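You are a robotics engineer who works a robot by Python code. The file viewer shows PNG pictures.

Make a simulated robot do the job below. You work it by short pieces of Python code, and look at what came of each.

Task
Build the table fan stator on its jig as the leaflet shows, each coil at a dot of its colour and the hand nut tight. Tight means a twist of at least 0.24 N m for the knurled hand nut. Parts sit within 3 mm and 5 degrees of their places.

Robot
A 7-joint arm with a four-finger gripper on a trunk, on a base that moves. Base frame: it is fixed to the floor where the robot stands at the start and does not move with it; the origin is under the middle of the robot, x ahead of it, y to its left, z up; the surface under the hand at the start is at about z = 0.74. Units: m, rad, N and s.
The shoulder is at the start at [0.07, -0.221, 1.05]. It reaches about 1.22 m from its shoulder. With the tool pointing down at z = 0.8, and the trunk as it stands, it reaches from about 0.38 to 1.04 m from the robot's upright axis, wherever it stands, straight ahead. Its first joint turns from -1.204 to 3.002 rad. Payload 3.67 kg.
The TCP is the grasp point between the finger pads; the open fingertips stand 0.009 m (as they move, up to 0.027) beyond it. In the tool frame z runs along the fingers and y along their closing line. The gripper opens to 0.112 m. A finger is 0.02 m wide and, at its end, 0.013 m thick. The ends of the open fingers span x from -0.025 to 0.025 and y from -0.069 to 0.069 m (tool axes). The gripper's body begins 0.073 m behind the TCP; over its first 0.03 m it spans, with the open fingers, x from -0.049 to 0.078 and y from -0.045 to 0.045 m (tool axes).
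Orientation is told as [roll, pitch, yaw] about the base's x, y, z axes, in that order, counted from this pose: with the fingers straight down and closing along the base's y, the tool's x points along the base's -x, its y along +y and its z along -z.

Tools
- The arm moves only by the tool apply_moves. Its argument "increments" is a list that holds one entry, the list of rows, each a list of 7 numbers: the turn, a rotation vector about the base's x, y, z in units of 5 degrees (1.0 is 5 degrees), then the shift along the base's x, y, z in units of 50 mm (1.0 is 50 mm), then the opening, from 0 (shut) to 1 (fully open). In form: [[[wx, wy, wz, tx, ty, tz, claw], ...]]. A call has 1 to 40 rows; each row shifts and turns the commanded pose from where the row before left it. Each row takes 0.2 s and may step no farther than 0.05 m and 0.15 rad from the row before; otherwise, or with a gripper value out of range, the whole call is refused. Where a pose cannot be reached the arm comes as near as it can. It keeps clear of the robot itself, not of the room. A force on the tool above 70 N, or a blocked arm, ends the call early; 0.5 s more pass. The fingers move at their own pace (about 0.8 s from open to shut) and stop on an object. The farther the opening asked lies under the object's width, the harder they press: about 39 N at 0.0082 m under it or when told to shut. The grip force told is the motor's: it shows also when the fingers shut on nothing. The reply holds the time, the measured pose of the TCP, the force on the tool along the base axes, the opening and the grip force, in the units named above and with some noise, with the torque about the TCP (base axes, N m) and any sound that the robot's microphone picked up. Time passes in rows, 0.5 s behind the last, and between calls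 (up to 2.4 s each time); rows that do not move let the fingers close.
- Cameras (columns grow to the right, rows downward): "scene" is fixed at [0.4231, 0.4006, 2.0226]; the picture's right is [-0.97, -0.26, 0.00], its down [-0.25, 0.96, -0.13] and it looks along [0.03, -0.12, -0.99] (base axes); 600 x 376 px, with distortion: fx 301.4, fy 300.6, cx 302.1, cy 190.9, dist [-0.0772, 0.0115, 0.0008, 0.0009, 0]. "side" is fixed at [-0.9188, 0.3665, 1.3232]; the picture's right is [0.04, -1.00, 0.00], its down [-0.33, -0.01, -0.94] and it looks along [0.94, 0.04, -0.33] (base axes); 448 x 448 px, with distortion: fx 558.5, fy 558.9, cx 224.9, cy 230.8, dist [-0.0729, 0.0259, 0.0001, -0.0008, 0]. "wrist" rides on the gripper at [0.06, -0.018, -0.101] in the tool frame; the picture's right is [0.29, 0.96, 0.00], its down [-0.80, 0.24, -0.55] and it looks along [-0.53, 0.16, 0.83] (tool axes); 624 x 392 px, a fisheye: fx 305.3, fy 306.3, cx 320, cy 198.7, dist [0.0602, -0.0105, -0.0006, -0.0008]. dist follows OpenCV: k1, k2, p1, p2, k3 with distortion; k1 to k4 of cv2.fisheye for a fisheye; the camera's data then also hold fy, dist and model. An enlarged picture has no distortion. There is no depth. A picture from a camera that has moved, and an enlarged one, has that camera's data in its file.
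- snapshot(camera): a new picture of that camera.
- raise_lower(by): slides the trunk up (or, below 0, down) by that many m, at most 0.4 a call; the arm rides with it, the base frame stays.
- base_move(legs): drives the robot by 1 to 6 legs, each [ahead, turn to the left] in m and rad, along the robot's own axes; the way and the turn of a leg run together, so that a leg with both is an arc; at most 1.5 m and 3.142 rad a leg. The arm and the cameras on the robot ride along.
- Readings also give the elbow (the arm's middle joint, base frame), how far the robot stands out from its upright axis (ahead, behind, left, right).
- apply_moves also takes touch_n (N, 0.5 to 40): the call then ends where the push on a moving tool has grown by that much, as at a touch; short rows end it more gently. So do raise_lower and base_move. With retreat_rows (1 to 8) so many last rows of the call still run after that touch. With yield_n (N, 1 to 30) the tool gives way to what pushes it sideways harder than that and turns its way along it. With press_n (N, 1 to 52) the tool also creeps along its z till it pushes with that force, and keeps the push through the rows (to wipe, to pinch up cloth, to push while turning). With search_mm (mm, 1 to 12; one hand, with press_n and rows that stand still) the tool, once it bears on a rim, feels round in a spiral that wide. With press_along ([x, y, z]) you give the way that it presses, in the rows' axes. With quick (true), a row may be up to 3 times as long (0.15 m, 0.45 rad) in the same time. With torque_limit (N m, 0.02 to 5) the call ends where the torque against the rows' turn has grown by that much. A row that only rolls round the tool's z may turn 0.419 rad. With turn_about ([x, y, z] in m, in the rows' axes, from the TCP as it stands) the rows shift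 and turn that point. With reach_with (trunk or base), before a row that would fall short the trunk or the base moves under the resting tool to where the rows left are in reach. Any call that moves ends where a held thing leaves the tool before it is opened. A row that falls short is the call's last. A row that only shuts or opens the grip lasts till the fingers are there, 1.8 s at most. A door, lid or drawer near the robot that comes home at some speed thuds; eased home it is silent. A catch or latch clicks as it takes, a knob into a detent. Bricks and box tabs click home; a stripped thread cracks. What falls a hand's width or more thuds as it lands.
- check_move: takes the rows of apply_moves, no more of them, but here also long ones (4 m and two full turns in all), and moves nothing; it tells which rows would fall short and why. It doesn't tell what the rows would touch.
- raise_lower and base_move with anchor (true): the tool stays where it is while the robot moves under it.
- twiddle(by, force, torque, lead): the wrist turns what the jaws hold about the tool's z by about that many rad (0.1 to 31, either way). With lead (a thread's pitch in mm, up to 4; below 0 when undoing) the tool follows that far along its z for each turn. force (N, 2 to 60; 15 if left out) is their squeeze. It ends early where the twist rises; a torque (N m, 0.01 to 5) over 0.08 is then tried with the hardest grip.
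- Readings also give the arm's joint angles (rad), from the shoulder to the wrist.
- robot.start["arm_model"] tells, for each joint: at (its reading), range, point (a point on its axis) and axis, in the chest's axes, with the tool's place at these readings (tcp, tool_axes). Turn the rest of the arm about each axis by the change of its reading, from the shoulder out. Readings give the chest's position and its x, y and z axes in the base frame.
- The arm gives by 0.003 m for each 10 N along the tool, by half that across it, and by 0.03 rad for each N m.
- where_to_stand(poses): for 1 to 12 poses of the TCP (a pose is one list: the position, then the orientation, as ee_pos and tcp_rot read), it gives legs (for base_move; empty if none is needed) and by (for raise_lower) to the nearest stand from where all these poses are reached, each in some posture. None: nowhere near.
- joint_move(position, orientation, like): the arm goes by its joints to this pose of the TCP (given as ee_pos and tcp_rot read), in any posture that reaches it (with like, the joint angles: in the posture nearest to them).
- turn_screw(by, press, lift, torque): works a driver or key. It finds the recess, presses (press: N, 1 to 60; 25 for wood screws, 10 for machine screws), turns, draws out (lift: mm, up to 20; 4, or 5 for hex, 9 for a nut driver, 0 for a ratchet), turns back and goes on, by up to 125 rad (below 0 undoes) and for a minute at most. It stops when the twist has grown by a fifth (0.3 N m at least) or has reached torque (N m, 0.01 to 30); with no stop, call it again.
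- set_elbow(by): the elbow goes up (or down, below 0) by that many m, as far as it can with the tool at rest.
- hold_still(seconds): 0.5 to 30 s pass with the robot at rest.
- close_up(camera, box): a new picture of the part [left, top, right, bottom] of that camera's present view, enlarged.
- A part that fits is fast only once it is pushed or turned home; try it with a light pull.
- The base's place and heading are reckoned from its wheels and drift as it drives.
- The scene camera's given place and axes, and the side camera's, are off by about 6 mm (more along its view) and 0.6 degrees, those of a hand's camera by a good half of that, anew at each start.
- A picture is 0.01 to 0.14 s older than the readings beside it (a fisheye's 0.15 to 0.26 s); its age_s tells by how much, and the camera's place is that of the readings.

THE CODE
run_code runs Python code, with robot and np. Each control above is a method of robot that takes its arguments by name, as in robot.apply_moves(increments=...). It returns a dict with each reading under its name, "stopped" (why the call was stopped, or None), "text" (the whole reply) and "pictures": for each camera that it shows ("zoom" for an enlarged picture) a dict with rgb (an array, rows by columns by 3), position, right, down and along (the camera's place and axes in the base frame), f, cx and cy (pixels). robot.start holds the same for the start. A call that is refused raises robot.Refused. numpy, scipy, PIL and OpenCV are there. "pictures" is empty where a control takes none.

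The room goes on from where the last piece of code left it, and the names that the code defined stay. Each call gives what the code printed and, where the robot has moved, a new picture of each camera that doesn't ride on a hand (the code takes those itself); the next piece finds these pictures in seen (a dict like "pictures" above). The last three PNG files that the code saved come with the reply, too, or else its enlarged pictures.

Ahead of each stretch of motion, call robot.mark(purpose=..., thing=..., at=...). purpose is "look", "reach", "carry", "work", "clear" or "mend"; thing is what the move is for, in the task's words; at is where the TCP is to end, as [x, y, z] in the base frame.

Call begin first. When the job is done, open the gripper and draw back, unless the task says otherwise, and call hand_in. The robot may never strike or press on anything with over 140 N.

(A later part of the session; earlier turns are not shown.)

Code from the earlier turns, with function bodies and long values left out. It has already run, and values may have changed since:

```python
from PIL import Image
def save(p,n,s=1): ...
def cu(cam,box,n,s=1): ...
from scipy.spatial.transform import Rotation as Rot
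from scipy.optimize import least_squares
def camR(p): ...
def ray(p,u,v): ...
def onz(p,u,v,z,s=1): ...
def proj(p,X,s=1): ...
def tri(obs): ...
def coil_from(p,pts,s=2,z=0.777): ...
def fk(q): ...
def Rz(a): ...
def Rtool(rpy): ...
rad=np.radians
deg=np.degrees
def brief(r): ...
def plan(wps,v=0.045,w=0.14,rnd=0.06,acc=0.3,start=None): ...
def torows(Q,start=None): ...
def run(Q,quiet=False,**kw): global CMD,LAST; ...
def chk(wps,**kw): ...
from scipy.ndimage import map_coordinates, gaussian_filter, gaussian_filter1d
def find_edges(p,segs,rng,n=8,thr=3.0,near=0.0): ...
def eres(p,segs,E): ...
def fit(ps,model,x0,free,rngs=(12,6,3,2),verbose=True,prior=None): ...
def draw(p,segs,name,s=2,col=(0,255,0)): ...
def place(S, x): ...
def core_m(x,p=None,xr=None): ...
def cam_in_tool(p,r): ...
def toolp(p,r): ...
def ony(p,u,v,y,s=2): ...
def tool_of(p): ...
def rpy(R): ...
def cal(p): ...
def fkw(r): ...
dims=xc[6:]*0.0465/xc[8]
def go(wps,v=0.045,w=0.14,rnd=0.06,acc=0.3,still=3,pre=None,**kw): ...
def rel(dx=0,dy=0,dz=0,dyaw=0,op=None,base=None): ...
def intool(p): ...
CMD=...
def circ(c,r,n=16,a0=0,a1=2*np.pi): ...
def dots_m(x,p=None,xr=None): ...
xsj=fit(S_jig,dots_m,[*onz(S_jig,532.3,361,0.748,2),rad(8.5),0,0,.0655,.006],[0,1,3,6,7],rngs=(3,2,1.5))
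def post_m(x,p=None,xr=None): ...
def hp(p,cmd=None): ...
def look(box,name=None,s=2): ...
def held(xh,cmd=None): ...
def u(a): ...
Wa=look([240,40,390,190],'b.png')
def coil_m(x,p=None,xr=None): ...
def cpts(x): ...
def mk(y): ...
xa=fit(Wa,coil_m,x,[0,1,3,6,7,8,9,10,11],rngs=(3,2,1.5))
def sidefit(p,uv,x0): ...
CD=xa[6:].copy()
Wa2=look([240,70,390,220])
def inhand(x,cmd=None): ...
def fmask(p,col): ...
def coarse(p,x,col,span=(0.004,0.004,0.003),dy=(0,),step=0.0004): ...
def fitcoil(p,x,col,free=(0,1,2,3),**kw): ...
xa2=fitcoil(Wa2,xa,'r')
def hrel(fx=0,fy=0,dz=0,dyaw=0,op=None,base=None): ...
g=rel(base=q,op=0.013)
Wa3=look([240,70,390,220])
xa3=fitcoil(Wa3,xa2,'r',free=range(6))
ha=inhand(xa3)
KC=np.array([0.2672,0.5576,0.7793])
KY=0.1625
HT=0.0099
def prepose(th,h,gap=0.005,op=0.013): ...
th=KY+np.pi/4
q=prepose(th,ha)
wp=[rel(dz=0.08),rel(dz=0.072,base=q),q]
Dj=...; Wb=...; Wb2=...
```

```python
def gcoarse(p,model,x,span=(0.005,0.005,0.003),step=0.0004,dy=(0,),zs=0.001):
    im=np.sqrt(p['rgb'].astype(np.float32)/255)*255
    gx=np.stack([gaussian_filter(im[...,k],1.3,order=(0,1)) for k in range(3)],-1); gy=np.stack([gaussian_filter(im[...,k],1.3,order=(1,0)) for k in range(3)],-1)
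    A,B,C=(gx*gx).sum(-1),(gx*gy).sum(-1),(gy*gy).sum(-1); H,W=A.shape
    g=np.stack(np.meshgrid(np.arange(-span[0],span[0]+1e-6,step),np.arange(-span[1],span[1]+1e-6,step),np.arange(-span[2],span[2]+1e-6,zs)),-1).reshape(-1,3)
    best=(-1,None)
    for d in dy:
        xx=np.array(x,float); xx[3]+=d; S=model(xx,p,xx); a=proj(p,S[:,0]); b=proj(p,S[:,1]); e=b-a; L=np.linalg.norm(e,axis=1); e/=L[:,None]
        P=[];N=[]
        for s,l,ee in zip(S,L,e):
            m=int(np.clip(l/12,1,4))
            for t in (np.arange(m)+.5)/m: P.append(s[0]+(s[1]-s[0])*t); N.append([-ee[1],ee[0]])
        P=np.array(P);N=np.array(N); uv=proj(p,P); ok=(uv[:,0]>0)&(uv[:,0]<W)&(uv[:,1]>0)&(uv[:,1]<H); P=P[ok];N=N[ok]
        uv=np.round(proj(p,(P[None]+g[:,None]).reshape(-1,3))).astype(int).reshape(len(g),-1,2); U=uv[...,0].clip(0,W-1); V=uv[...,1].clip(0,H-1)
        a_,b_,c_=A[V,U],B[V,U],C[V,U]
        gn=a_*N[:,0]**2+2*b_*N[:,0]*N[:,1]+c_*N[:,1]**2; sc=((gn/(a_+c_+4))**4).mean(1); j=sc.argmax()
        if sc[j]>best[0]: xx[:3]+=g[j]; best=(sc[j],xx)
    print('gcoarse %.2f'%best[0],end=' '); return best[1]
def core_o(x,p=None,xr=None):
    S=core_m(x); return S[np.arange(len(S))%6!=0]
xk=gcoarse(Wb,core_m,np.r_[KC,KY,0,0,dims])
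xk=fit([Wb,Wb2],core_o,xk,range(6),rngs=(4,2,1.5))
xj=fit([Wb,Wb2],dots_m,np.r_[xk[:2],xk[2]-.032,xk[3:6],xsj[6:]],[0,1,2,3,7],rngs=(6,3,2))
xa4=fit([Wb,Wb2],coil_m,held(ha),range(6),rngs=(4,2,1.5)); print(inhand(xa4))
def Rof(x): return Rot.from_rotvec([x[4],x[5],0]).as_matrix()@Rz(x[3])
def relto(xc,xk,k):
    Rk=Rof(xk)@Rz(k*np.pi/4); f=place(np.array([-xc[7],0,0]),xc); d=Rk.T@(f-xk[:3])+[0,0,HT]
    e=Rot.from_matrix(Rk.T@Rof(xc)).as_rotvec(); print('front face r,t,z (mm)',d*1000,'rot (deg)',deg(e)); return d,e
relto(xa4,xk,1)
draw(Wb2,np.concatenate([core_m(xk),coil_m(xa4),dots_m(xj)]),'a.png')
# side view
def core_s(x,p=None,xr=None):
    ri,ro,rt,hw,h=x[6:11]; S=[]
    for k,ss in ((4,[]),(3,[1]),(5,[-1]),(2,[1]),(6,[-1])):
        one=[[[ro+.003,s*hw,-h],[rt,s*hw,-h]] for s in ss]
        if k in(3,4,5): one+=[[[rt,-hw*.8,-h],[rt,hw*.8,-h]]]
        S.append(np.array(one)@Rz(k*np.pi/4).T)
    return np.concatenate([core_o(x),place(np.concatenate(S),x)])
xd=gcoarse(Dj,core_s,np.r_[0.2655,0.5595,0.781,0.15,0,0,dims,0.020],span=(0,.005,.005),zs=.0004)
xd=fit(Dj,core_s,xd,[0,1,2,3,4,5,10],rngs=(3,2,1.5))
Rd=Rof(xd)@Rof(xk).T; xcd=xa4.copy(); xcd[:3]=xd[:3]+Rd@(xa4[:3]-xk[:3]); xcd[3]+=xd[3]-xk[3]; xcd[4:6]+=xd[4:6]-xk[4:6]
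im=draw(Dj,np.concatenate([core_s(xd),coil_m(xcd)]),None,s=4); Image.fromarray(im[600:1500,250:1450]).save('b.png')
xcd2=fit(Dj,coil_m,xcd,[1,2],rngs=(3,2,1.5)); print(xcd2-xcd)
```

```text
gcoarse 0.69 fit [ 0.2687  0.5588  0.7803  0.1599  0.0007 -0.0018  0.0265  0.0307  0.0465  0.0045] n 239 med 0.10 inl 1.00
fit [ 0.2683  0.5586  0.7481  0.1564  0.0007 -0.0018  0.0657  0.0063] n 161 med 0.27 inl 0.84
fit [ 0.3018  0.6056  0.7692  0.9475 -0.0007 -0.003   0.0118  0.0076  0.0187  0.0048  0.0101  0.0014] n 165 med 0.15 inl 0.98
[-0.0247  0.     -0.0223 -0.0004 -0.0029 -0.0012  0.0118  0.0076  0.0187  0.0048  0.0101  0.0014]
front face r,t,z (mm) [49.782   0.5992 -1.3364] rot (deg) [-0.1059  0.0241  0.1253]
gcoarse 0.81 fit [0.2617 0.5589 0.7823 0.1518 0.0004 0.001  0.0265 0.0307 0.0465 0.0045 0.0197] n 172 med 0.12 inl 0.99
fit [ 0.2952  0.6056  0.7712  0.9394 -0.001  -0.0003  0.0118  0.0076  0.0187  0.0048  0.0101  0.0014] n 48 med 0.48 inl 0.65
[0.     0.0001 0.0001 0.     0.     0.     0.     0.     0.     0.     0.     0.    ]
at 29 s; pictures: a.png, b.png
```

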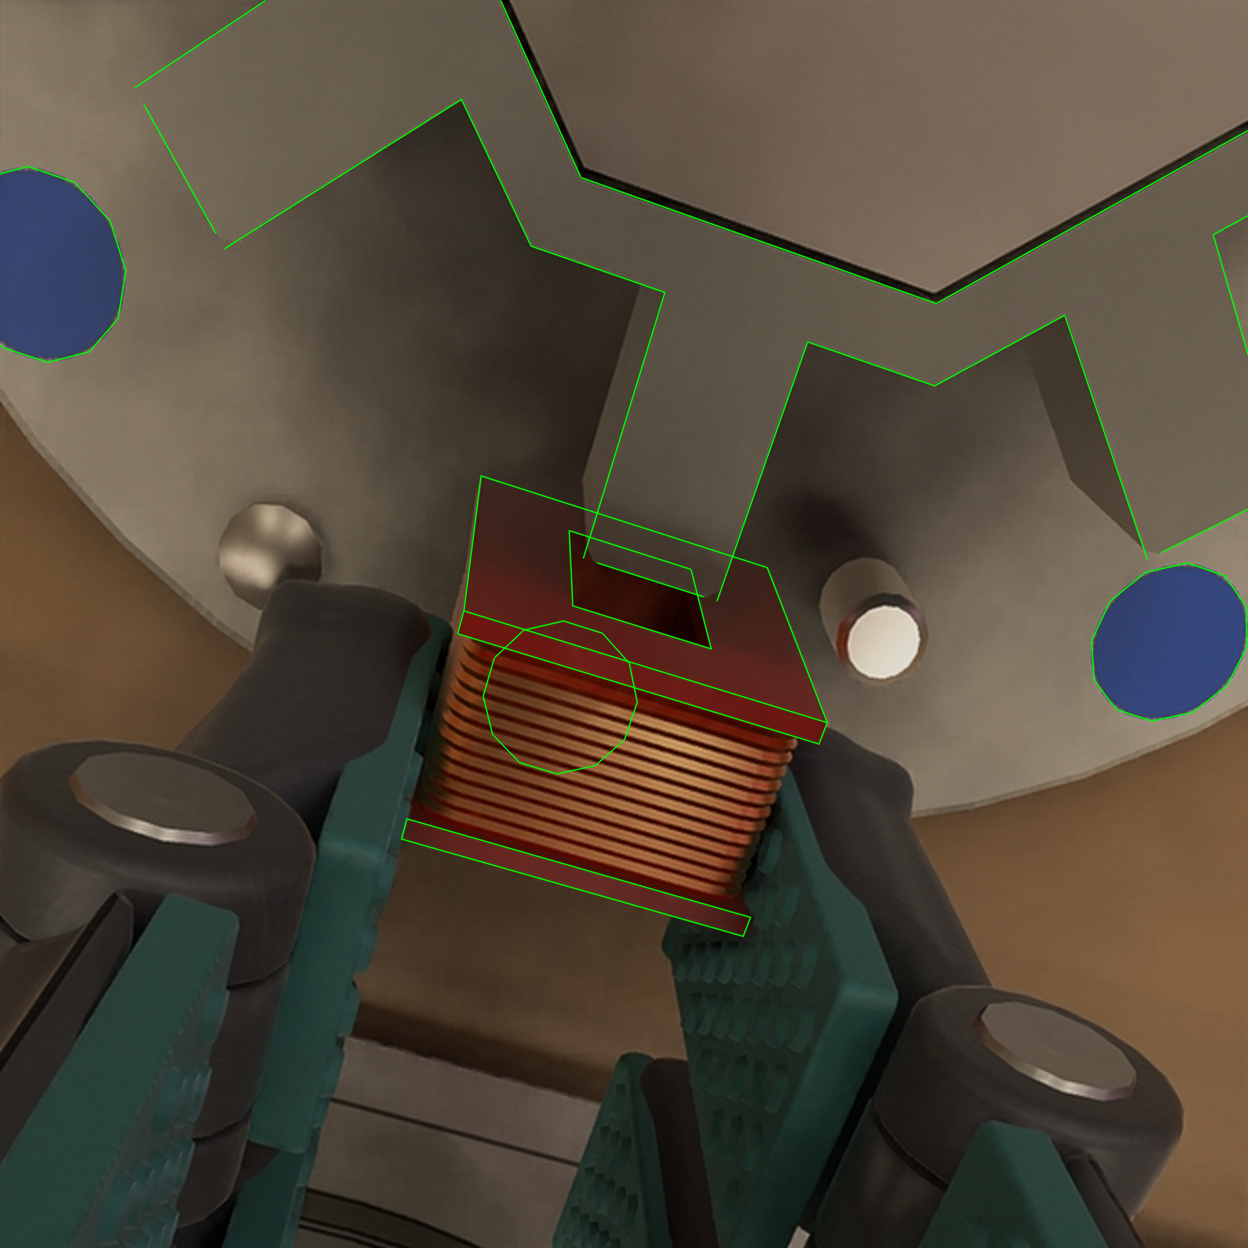

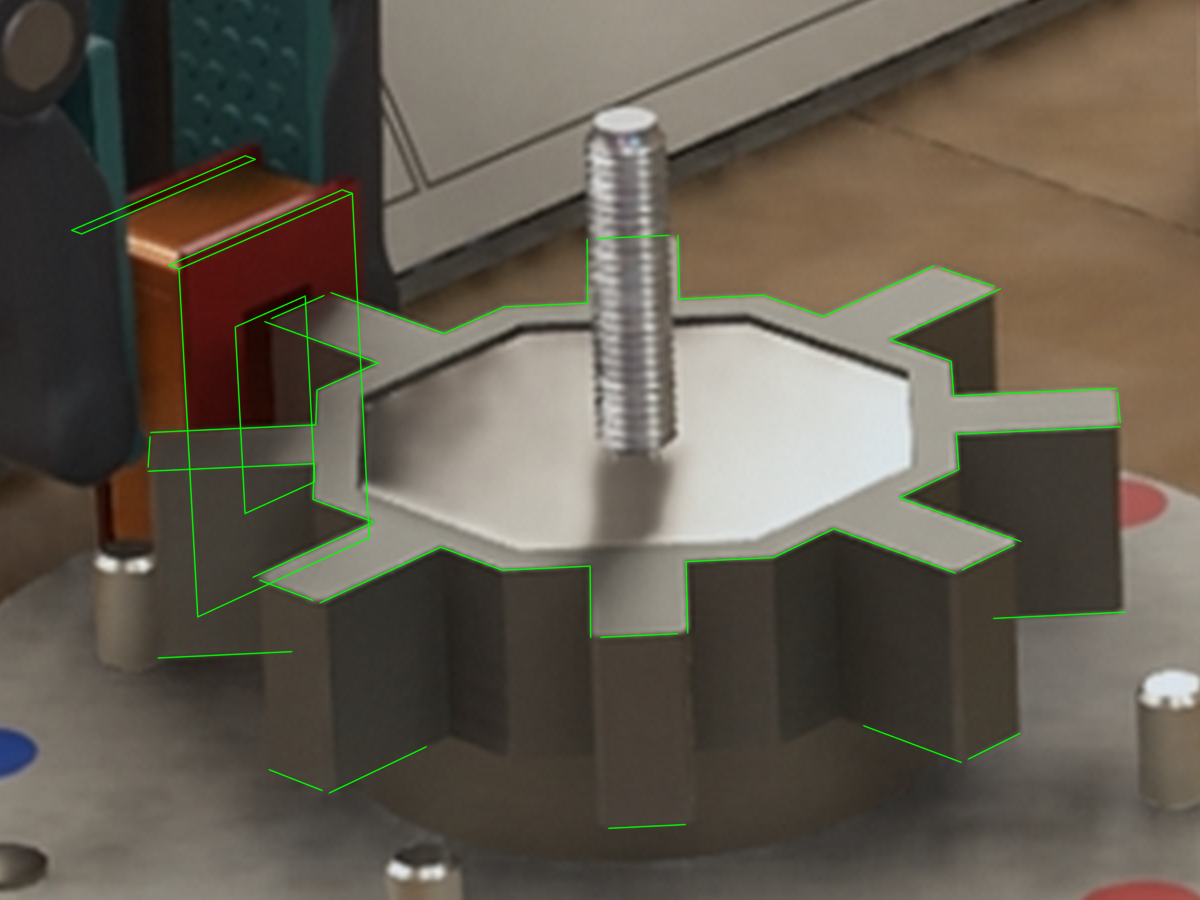

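```python
def via(p,xfrom,xto):
    R=Rof(xto)@Rof(xfrom).T; q=dict(p); q.update(position=xto[:3]+R@(p['position']-xfrom[:3]),right=R@p['right'],down=R@p['down'],along=R@p['along']); return q
Dv=via(Dj,xd,xk); XD=xd.copy()
x=xa4.copy(); s=0.9915; x[:3]=Wb['position']+(x[:3]-Wb['position'])*s; x[6:]*=s
def coil_j(x,p=None,xr=None):
    S=coil_m(x)
    return S[[2,3,4,6,7,9,11]] if p is Dv else S
x=fit([Wb,Wb2,Dv],coil_j,x,range(12),rngs=(2,1.5,1.2)); print(x[6:]*1000); relto(x,xk,1)
im=draw(Dv,np.concatenate([coil_m(x)]),None,s=4); Image.fromarray(im[700:1100,280:780]).resize((1000,800)).save('b.png')
xa5=x.copy()
# the other red coil in the side view, for height and window size
xb=fit(Dj,lambda x,p,xr:coil_m(x)[[1,2,3,4,5,6,7,8,9,11]],np.r_[0.4085,0.5083,0.761,-0.9425,0,0,x[6:]],[1,2,3,8,9,10],rngs=(2,1.5,1.2)); print(xb[6:]*1000)
```

```text
fit [ 0.3018  0.6057  0.7686  0.9495  0.0073 -0.0045  0.0118  0.0076  0.0194  0.0048  0.0104  0.0015] n 196 med 0.12 inl 0.94
[11.7616  7.5588 19.419   4.7543 10.4385  1.457 ]
front face r,t,z (mm) [49.8876  0.6401 -1.9512] rot (deg) [ 0.0973 -0.3984  0.2394]
fit [ 0.4085  0.5076  0.7611 -0.9533  0.      0.      0.0118  0.0076  0.0187  0.0045  0.0099  0.0015] n 53 med 0.08 inl 1.00
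[11.7616  7.5588 18.7247  4.4564  9.9171  1.457 ]
at 29 s; pictures: b.png
```

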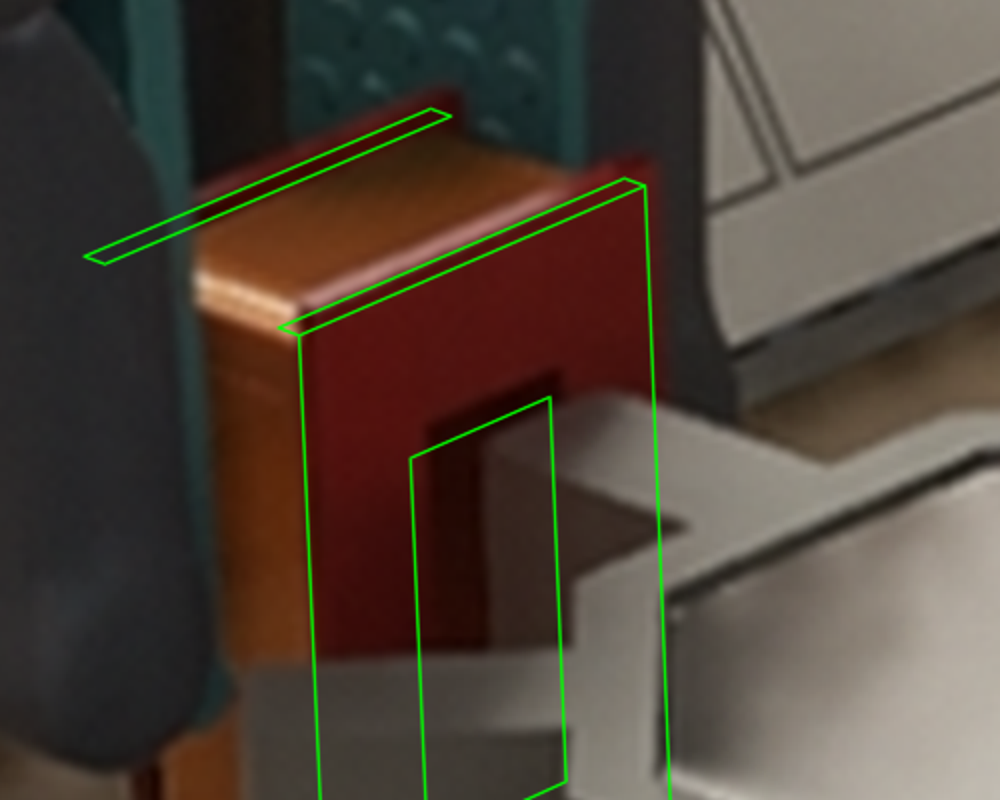

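```python
uv=np.array([(426,428),(562,369),(312,307),(657,158),(440,87)]); uv=(uv+.5)/2-.5+[280,700]
def scaled(x,s):
    x=x.copy(); x[:3]=Wb['position']+(x[:3]-Wb['position'])*s; x[6:]*=s; return x
for x0 in (xa4,xa5):
    so=least_squares(lambda y:(proj(Dv,cpts(scaled(x0,y[0]))[[7,6,1,0,3]],4)-uv).ravel(),[0.99]); print(so.x,so.fun); x=scaled(x0,so.x[0]); print(x[6:]*1000); relto(x,xk,1)
Wz=look([278,62,382,166],'a.png'); print(Wz['f'])
xz=fit(Wz,coil_m,x,[0,1,2,3,4,5,7,8,9,10,11],rngs=(3,2,1.5)); print(xz[6:]*1000); relto(xz,xk,1)
xz3=fit(Wa3,coil_m,np.r_[xa3[:6],xa3[6:]],[0,1,2,3,4,5,7,8,9,10,11],rngs=(3,2,1.5)); print(xz3[6:]*1000*xz[6]/xz3[6]); print(dims*1000)
```

```text
[0.9869] [-3.8133 -2.0791 -2.7267 -3.0436 -2.3925  1.0534 -3.7577  1.1426 -1.0281 -0.4626]
[11.6151  7.4723 18.4666  4.7006  9.9332  1.405 ]
front face r,t,z (mm) [49.3741  0.3889  0.4057] rot (deg) [-0.1059  0.0241  0.1253]
[0.9866] [-3.733  -0.3563 -2.9131 -1.0048 -1.6797 -0.4097 -3.4954  0.408  -0.8294 -2.0461]
[11.6044  7.4578 19.1595  4.6908 10.299   1.4375]
front face r,t,z (mm) [49.4705  0.4252 -0.1676] rot (deg) [ 0.0973 -0.3984  0.2394]
1682.8
fit [ 0.3016  0.6051  0.7709  0.949   0.0039 -0.0038  0.0116  0.0075  0.0188  0.0047  0.01    0.0014] n 96 med 0.08 inl 0.97
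[11.6044  7.4545 18.7815  4.677  10.0365  1.4079]
front face r,t,z (mm) [49.3899  0.42    0.3336] rot (deg) [ 0.0138 -0.2141  0.2119]
fit [0.4003 0.3534 0.7583 1.8662 0.0032 0.0053 0.0118 0.0075 0.0193 0.0048 0.0104 0.0014] n 105 med 0.06 inl 0.99
[11.6044  7.4373 19.0178  4.6978 10.2638  1.4082]
[26.5381 30.6872 46.5     4.4968]
at 29 s; pictures: a.png
```

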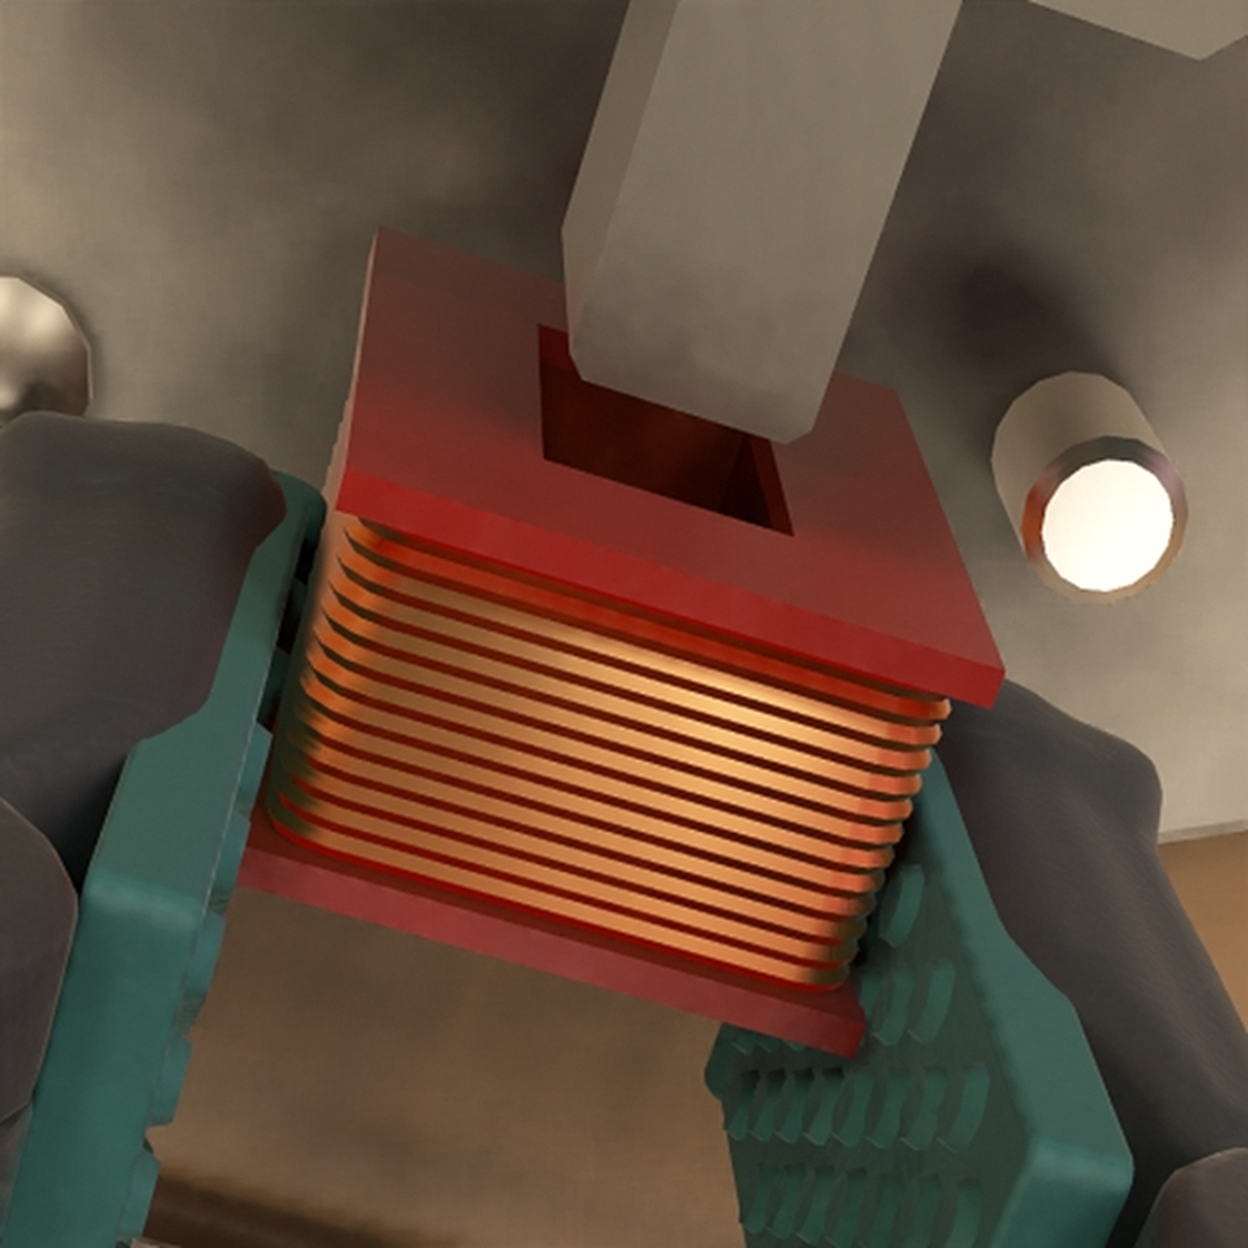

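```python
CD=np.array([11.6,7.45,18.75,4.68,10.04,1.41])/1000; HT=0.00985
xa6=fit(Wz,coil_m,np.r_[xz[:6],CD],range(6),rngs=(2,1.5)); ha=inhand(xa6); d,e=relto(xa6,xk,1)
def measure(k,h,xk0,col='r',coarse_=True,model=None,show=True):
    global Wb,Wb2,Wz
    model=model or core_o
    Wb=look([170,0,470,200]); Wb2=look([240,10,420,190]); Wz=look([278,62,382,166])
    xk=gcoarse(Wb,model,xk0,span=(0.005,0.005,0.003) if coarse_ else (0.0016,0.0016,0.001))
    xk=fit([Wb,Wb2],model,xk,range(6),rngs=(4,2,1.5))
    xc=fit([Wz],coil_m,held(h),range(6),rngs=(6,3,2,1.5)); print('in hand',inhand(xc)[:6])
    d,e=relto(xc,xk,k)
    if show: draw(Wb2,np.concatenate([model(xk,Wb2,xk),coil_m(xc)]),'a.png')
    return xk,xc,d,e
r=go([hrel(-0.0018,-d[1],-d[2],-e[2])],v=0.003,acc=0.6)
xk,xc,d,e=measure(1,ha,xk,coarse_=False)
Dj=cu('side',[126,238,200,312],'c.png',1)
im=draw(via(Dj,XD,xk),coil_m(xc),None,s=4); Image.fromarray(im[700:1100,280:780]).resize((1000,800)).save('c.png')
```

```text
fit [ 0.3016  0.6051  0.771   0.9487  0.0037 -0.0038  0.0116  0.0075  0.0187  0.0047  0.01    0.0014] n 96 med 0.08 inl 0.97
front face r,t,z (mm) [49.3673  0.4095  0.3859] rot (deg) [ 0.0092 -0.2068  0.1974]
{'t': 29.9, 'stopped': None, 'ee_pos': [0.3163, 0.6227, 0.7915], 'tcp_rot': [0.0, 0.0, 0.941], 'wrist_force': [0.1, -0.3, -0.8], 'ft_torque': [-0.02, 0.01, 0.02], 'grip_width': 0.0235, 'grasp_force': 35.6, 'joint angles': [1.868, 0.319, 1.133, 1.765, 1.799, 1.19, -1.752], 'elbow': [0.5989, 0.2748, 1.1841]}
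  extra: {'mean force': [-0.26, 0.0, -0.33], "joints allow a turn about the tool's z of": [5.411, -1.222]}
gcoarse 0.57 fit [ 0.268   0.5587  0.7798  0.1654  0.0011 -0.002   0.0265  0.0307  0.0465  0.0045] n 248 med 0.10 inl 0.99
fit [ 0.3008  0.6034  0.7706  0.9451  0.0044 -0.0027  0.0116  0.0075  0.0187  0.0047  0.01    0.0014] n 94 med 0.08 inl 0.97
in hand [-0.0252 -0.0002 -0.0205  0.0007  0.0004 -0.0052]
front face r,t,z (mm) [48.0203 -0.6575  0.5186] rot (deg) [ 0.0809 -0.1768 -0.329 ]
at 30 s; pictures: scene, side, a.png, c.png
```

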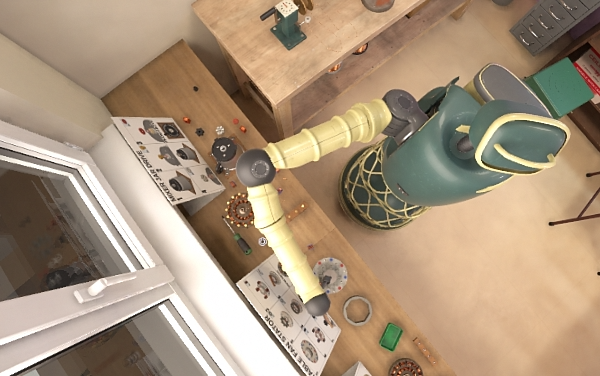

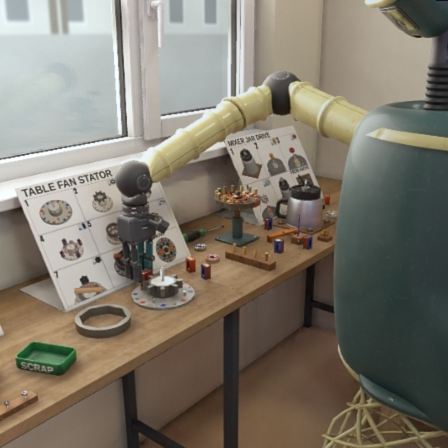

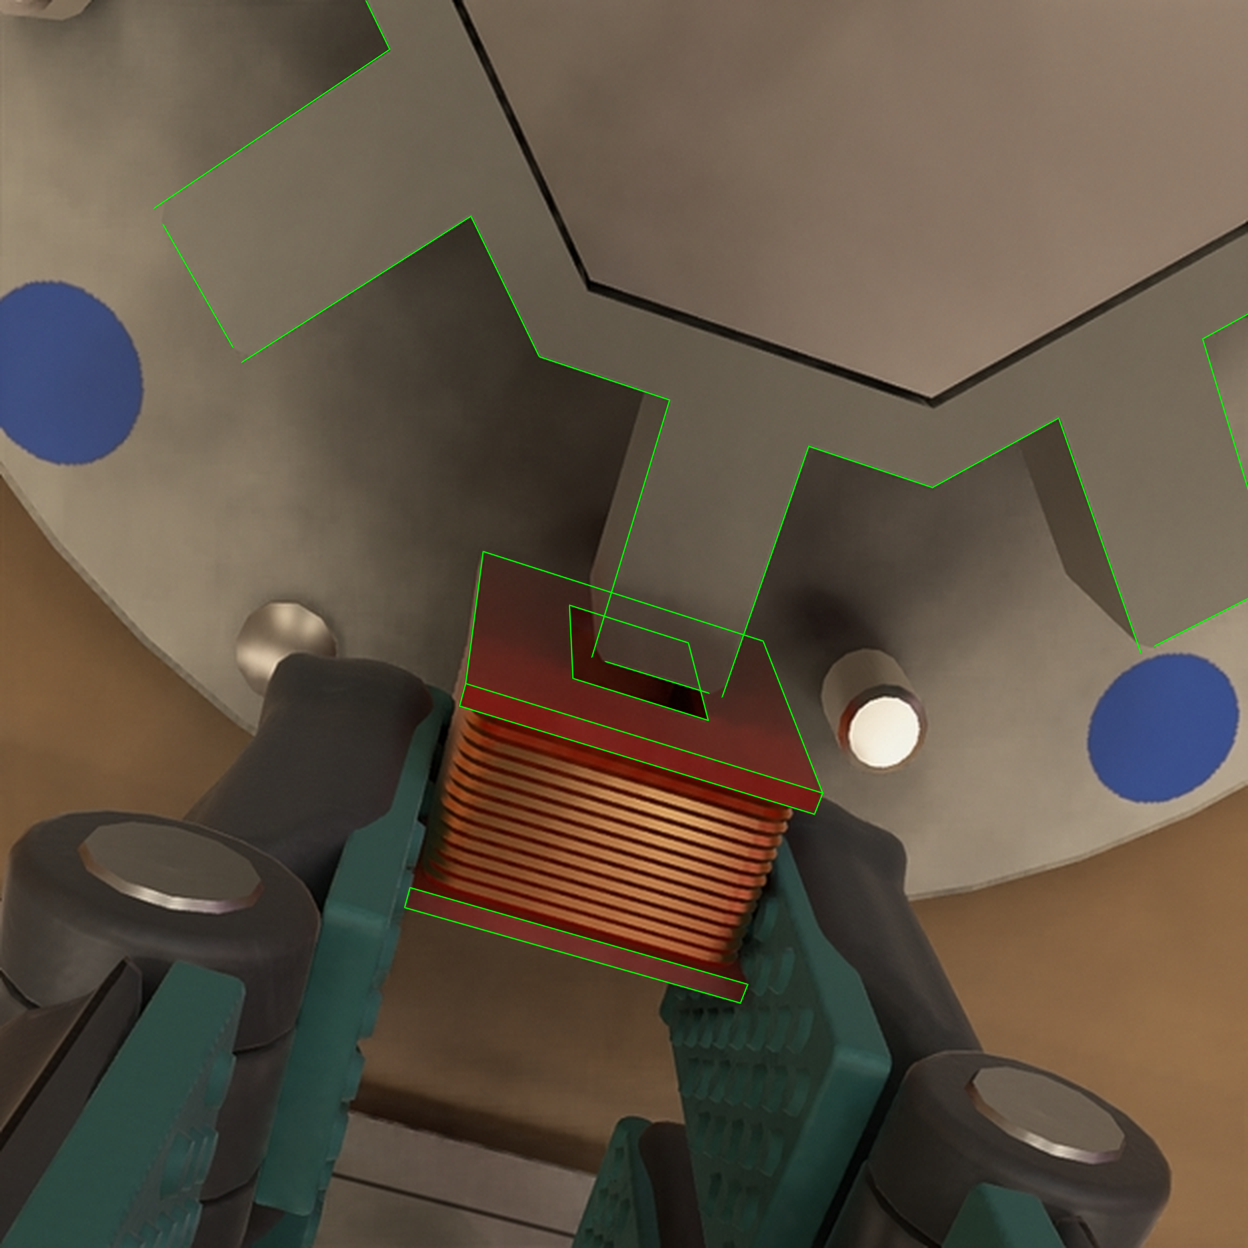

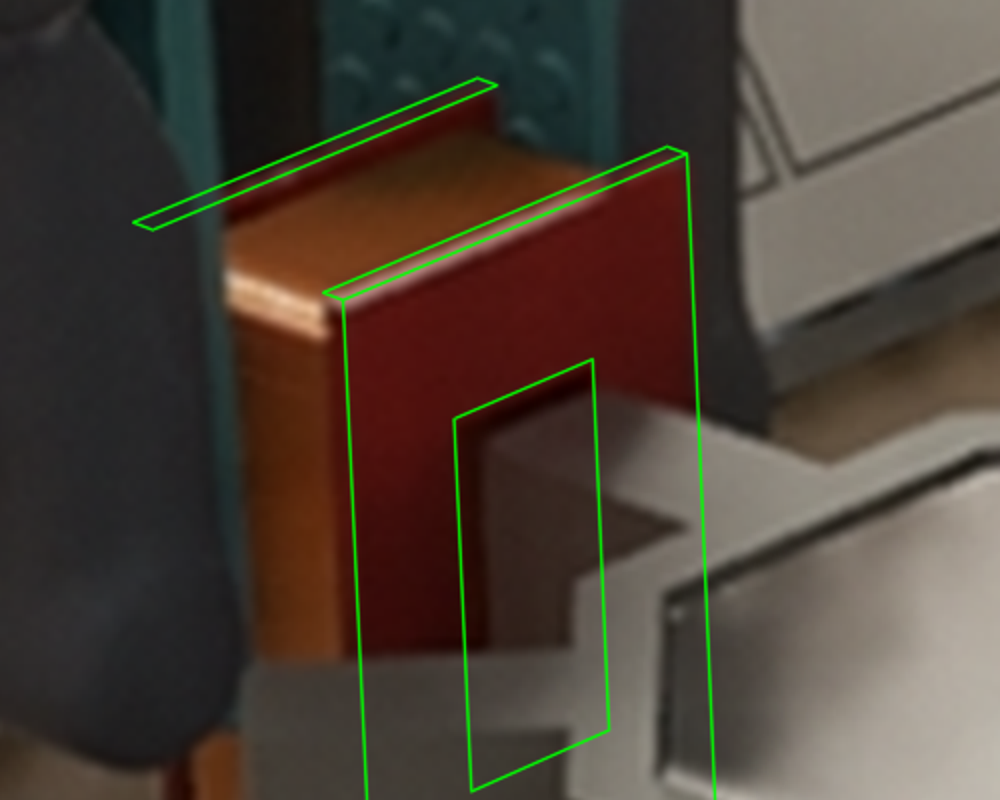

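```python
robot.mark(purpose='work',thing='red coil',at=list(hrel(-0.0173)[:3]))
c0=CMD.copy()
q1=hrel(-0.001,0.0005,-0.0001); q2=hrel(-0.0185,0.0005,-0.0001)
Q=np.vstack([q1,plan([q2],v=0.002,acc=0.4,start=q1),q2,q2])
r=run(Q,touch_n=5)
xk,xc,d,e=measure(1,ha,xk)
Dj=cu('side',[126,238,200,312],'c.png',2)
```

```text
{'t': 32.9, 'stopped': None, 'ee_pos': [0.3047, 0.6091, 0.7916], 'tcp_rot': [0.003, 0.0, 0.942], 'wrist_force': [0.4, 0.7, 0.4], 'ft_torque': [0.01, -0.03, 0.01], 'grip_width': 0.0235, 'grasp_force': 35.7, 'joint angles': [1.876, 0.323, 1.131, 1.806, 1.791, 1.182, -1.714], 'elbow': [0.6036, 0.2706, 1.187]}
  extra: {'mean force': [0.33, 0.69, -1.01], "joints allow a turn about the tool's z of": [5.411, -1.222]}
gcoarse 0.48 fit [0.2674 0.5579 0.7796 0.1608 0.003  0.001  0.0265 0.0307 0.0465 0.0045] n 330 med 0.15 inl 0.96
fit [ 0.2896  0.5887  0.7705  0.9448  0.0041 -0.004   0.0116  0.0075  0.0187  0.0047  0.01    0.0014] n 75 med 0.11 inl 0.97
in hand [-0.0252 -0.0002 -0.0206  0.0004 -0.0009 -0.0057]
front face r,t,z (mm) [30.5521 -0.0089  0.5931] rot (deg) [-0.1996 -0.2213 -0.0797]
at 33 s; pictures: scene, side, a.png, c.png
```

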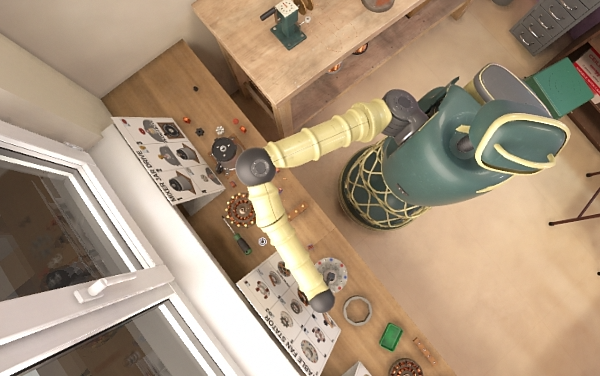

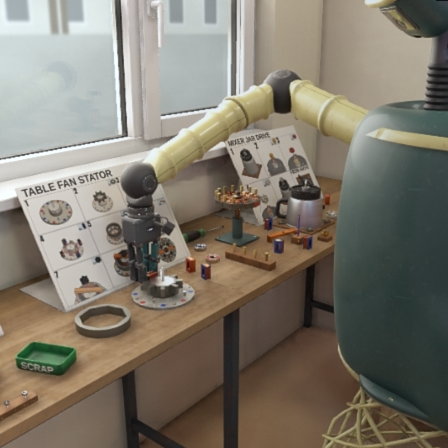

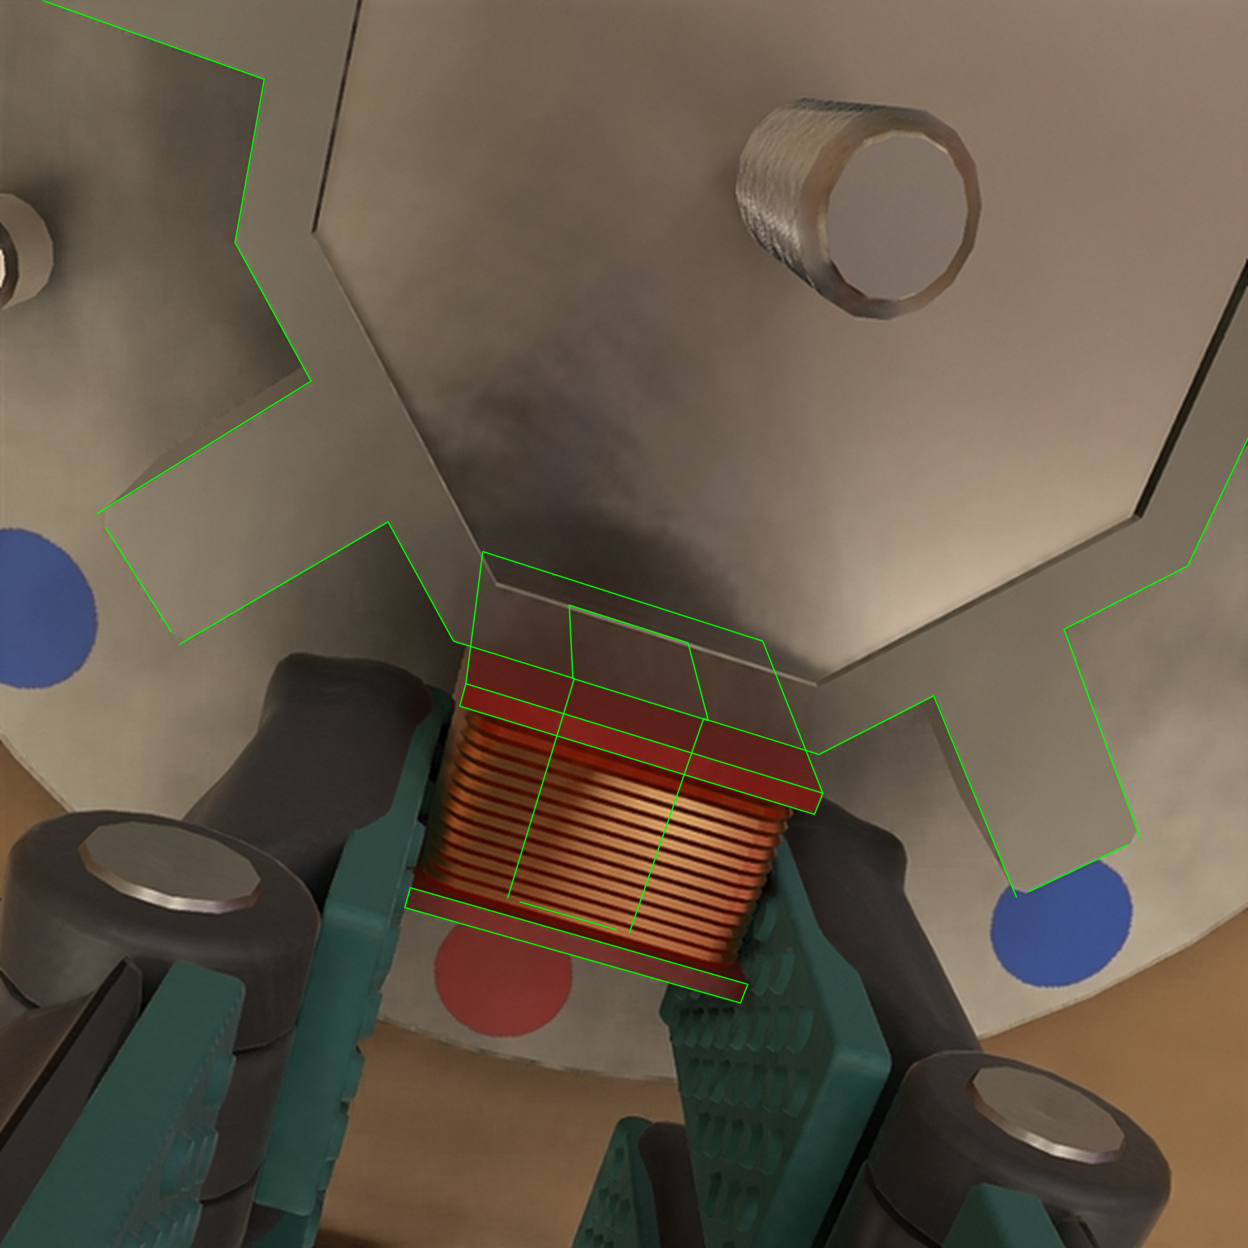

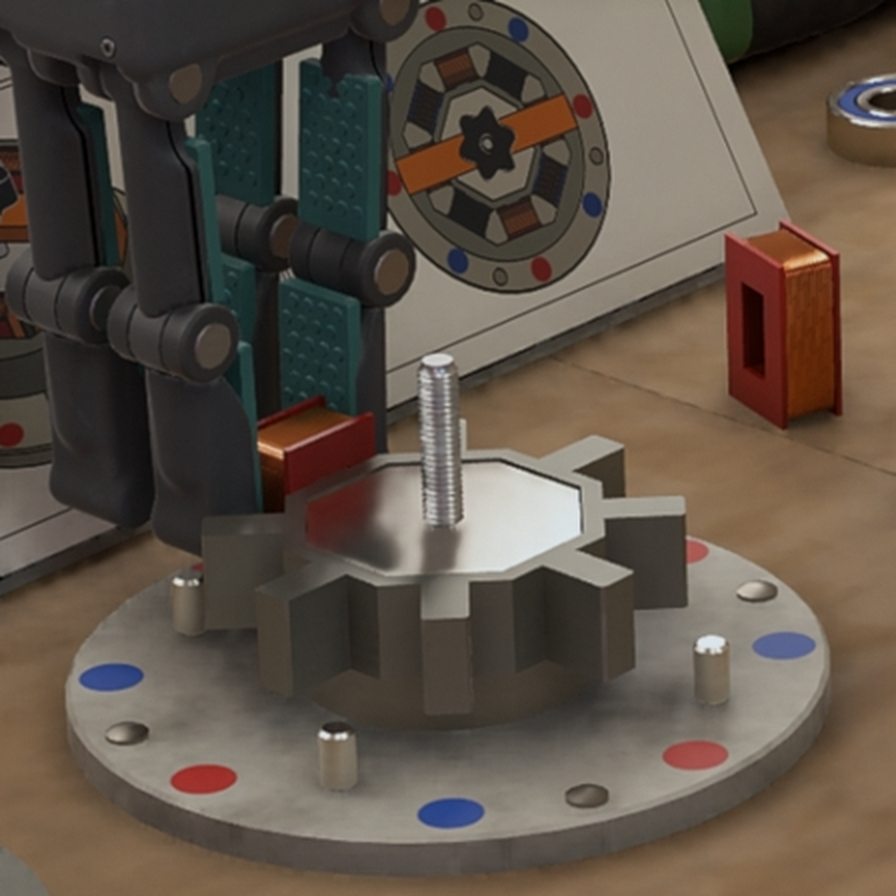

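```python
ZB=0.0004
KC=np.array([0.2678,0.5584,0.7799])
def hover(cxy,psi,name,via_=(),zt=0.87,op=0.040,first=None,v=0.04):
    global Wa
    t=np.r_[cxy,0]+0.0245*u(psi)
    if first is None:
        robot.mark(purpose='clear',thing=name[0],at=[CMD[0],CMD[1],zt])
        r=run(np.array([rel(op=0.029)]),quiet=True)
        first=[hrel(0.003,0,0.035),hrel(0.003,0,zt-CMD[2])]
    robot.mark(purpose='reach',thing=name[1],at=[t[0],t[1],0.781])
    wp=[*first,*via_,[t[0],t[1],via_[-1][2] if len(via_) else zt,psi,op],[t[0],t[1],0.822,psi,op]]
    if chk(wp,rnd=0.04,v=v):
        r=go(wp,rnd=0.04,v=v); Wa=look([250,30,400,180])
        w=robot.snapshot(camera='wrist')['pictures']['wrist']; save(w,'b.png',2)
def findcoil(cxy,psi,col):
    x=coarse(Wa,np.r_[cxy,0.7595,psi,0,0,CD],col,span=(0.012,0.012,0.0015),dy=rad([-6,-3,0,3,6]),step=0.0005)
    x=fit(Wa,coil_m,x,[0,1,2,3],rngs=(6,4,3,2,1.5)); draw(Wa,coil_m(x),'a.png'); return x
cxy=[0.4155,0.507]; psi=rad(-53.4)
hover(cxy,psi,('red coil','red coil'))
xa=findcoil(cxy,psi,'r')
Dj=cu('side',[126,238,200,312],'c.png',2)
```

```text
19 rows: every row is in reach
{'t': 38.2, 'stopped': None, 'ee_pos': [0.4317, 0.4889, 0.8208], 'tcp_rot': [0.003, 0.005, -0.93], 'wrist_force': [0.0, -0.5, 0.1], 'ft_torque': [0.01, -0.02, 0.01], 'grip_width': 0.0384, 'grasp_force': 0.0, 'joint angles': [2.124, 0.578, 0.878, 2.035, 1.857, 1.061, 0.003], 'elbow': [0.6579, 0.1267, 1.2656]}
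  extra: {'mean force': [-0.07, 0.2, 0.21], "joints allow a turn about the tool's z of": [3.665, -2.967]}
coarse 0.43 fit [ 0.4147  0.5062  0.7604 -0.9363  0.      0.      0.0116  0.0075  0.0187  0.0047  0.01    0.0014] n 99 med 0.11 inl 0.94
at 38 s; pictures: scene, side, b.png, a.png, c.png
```

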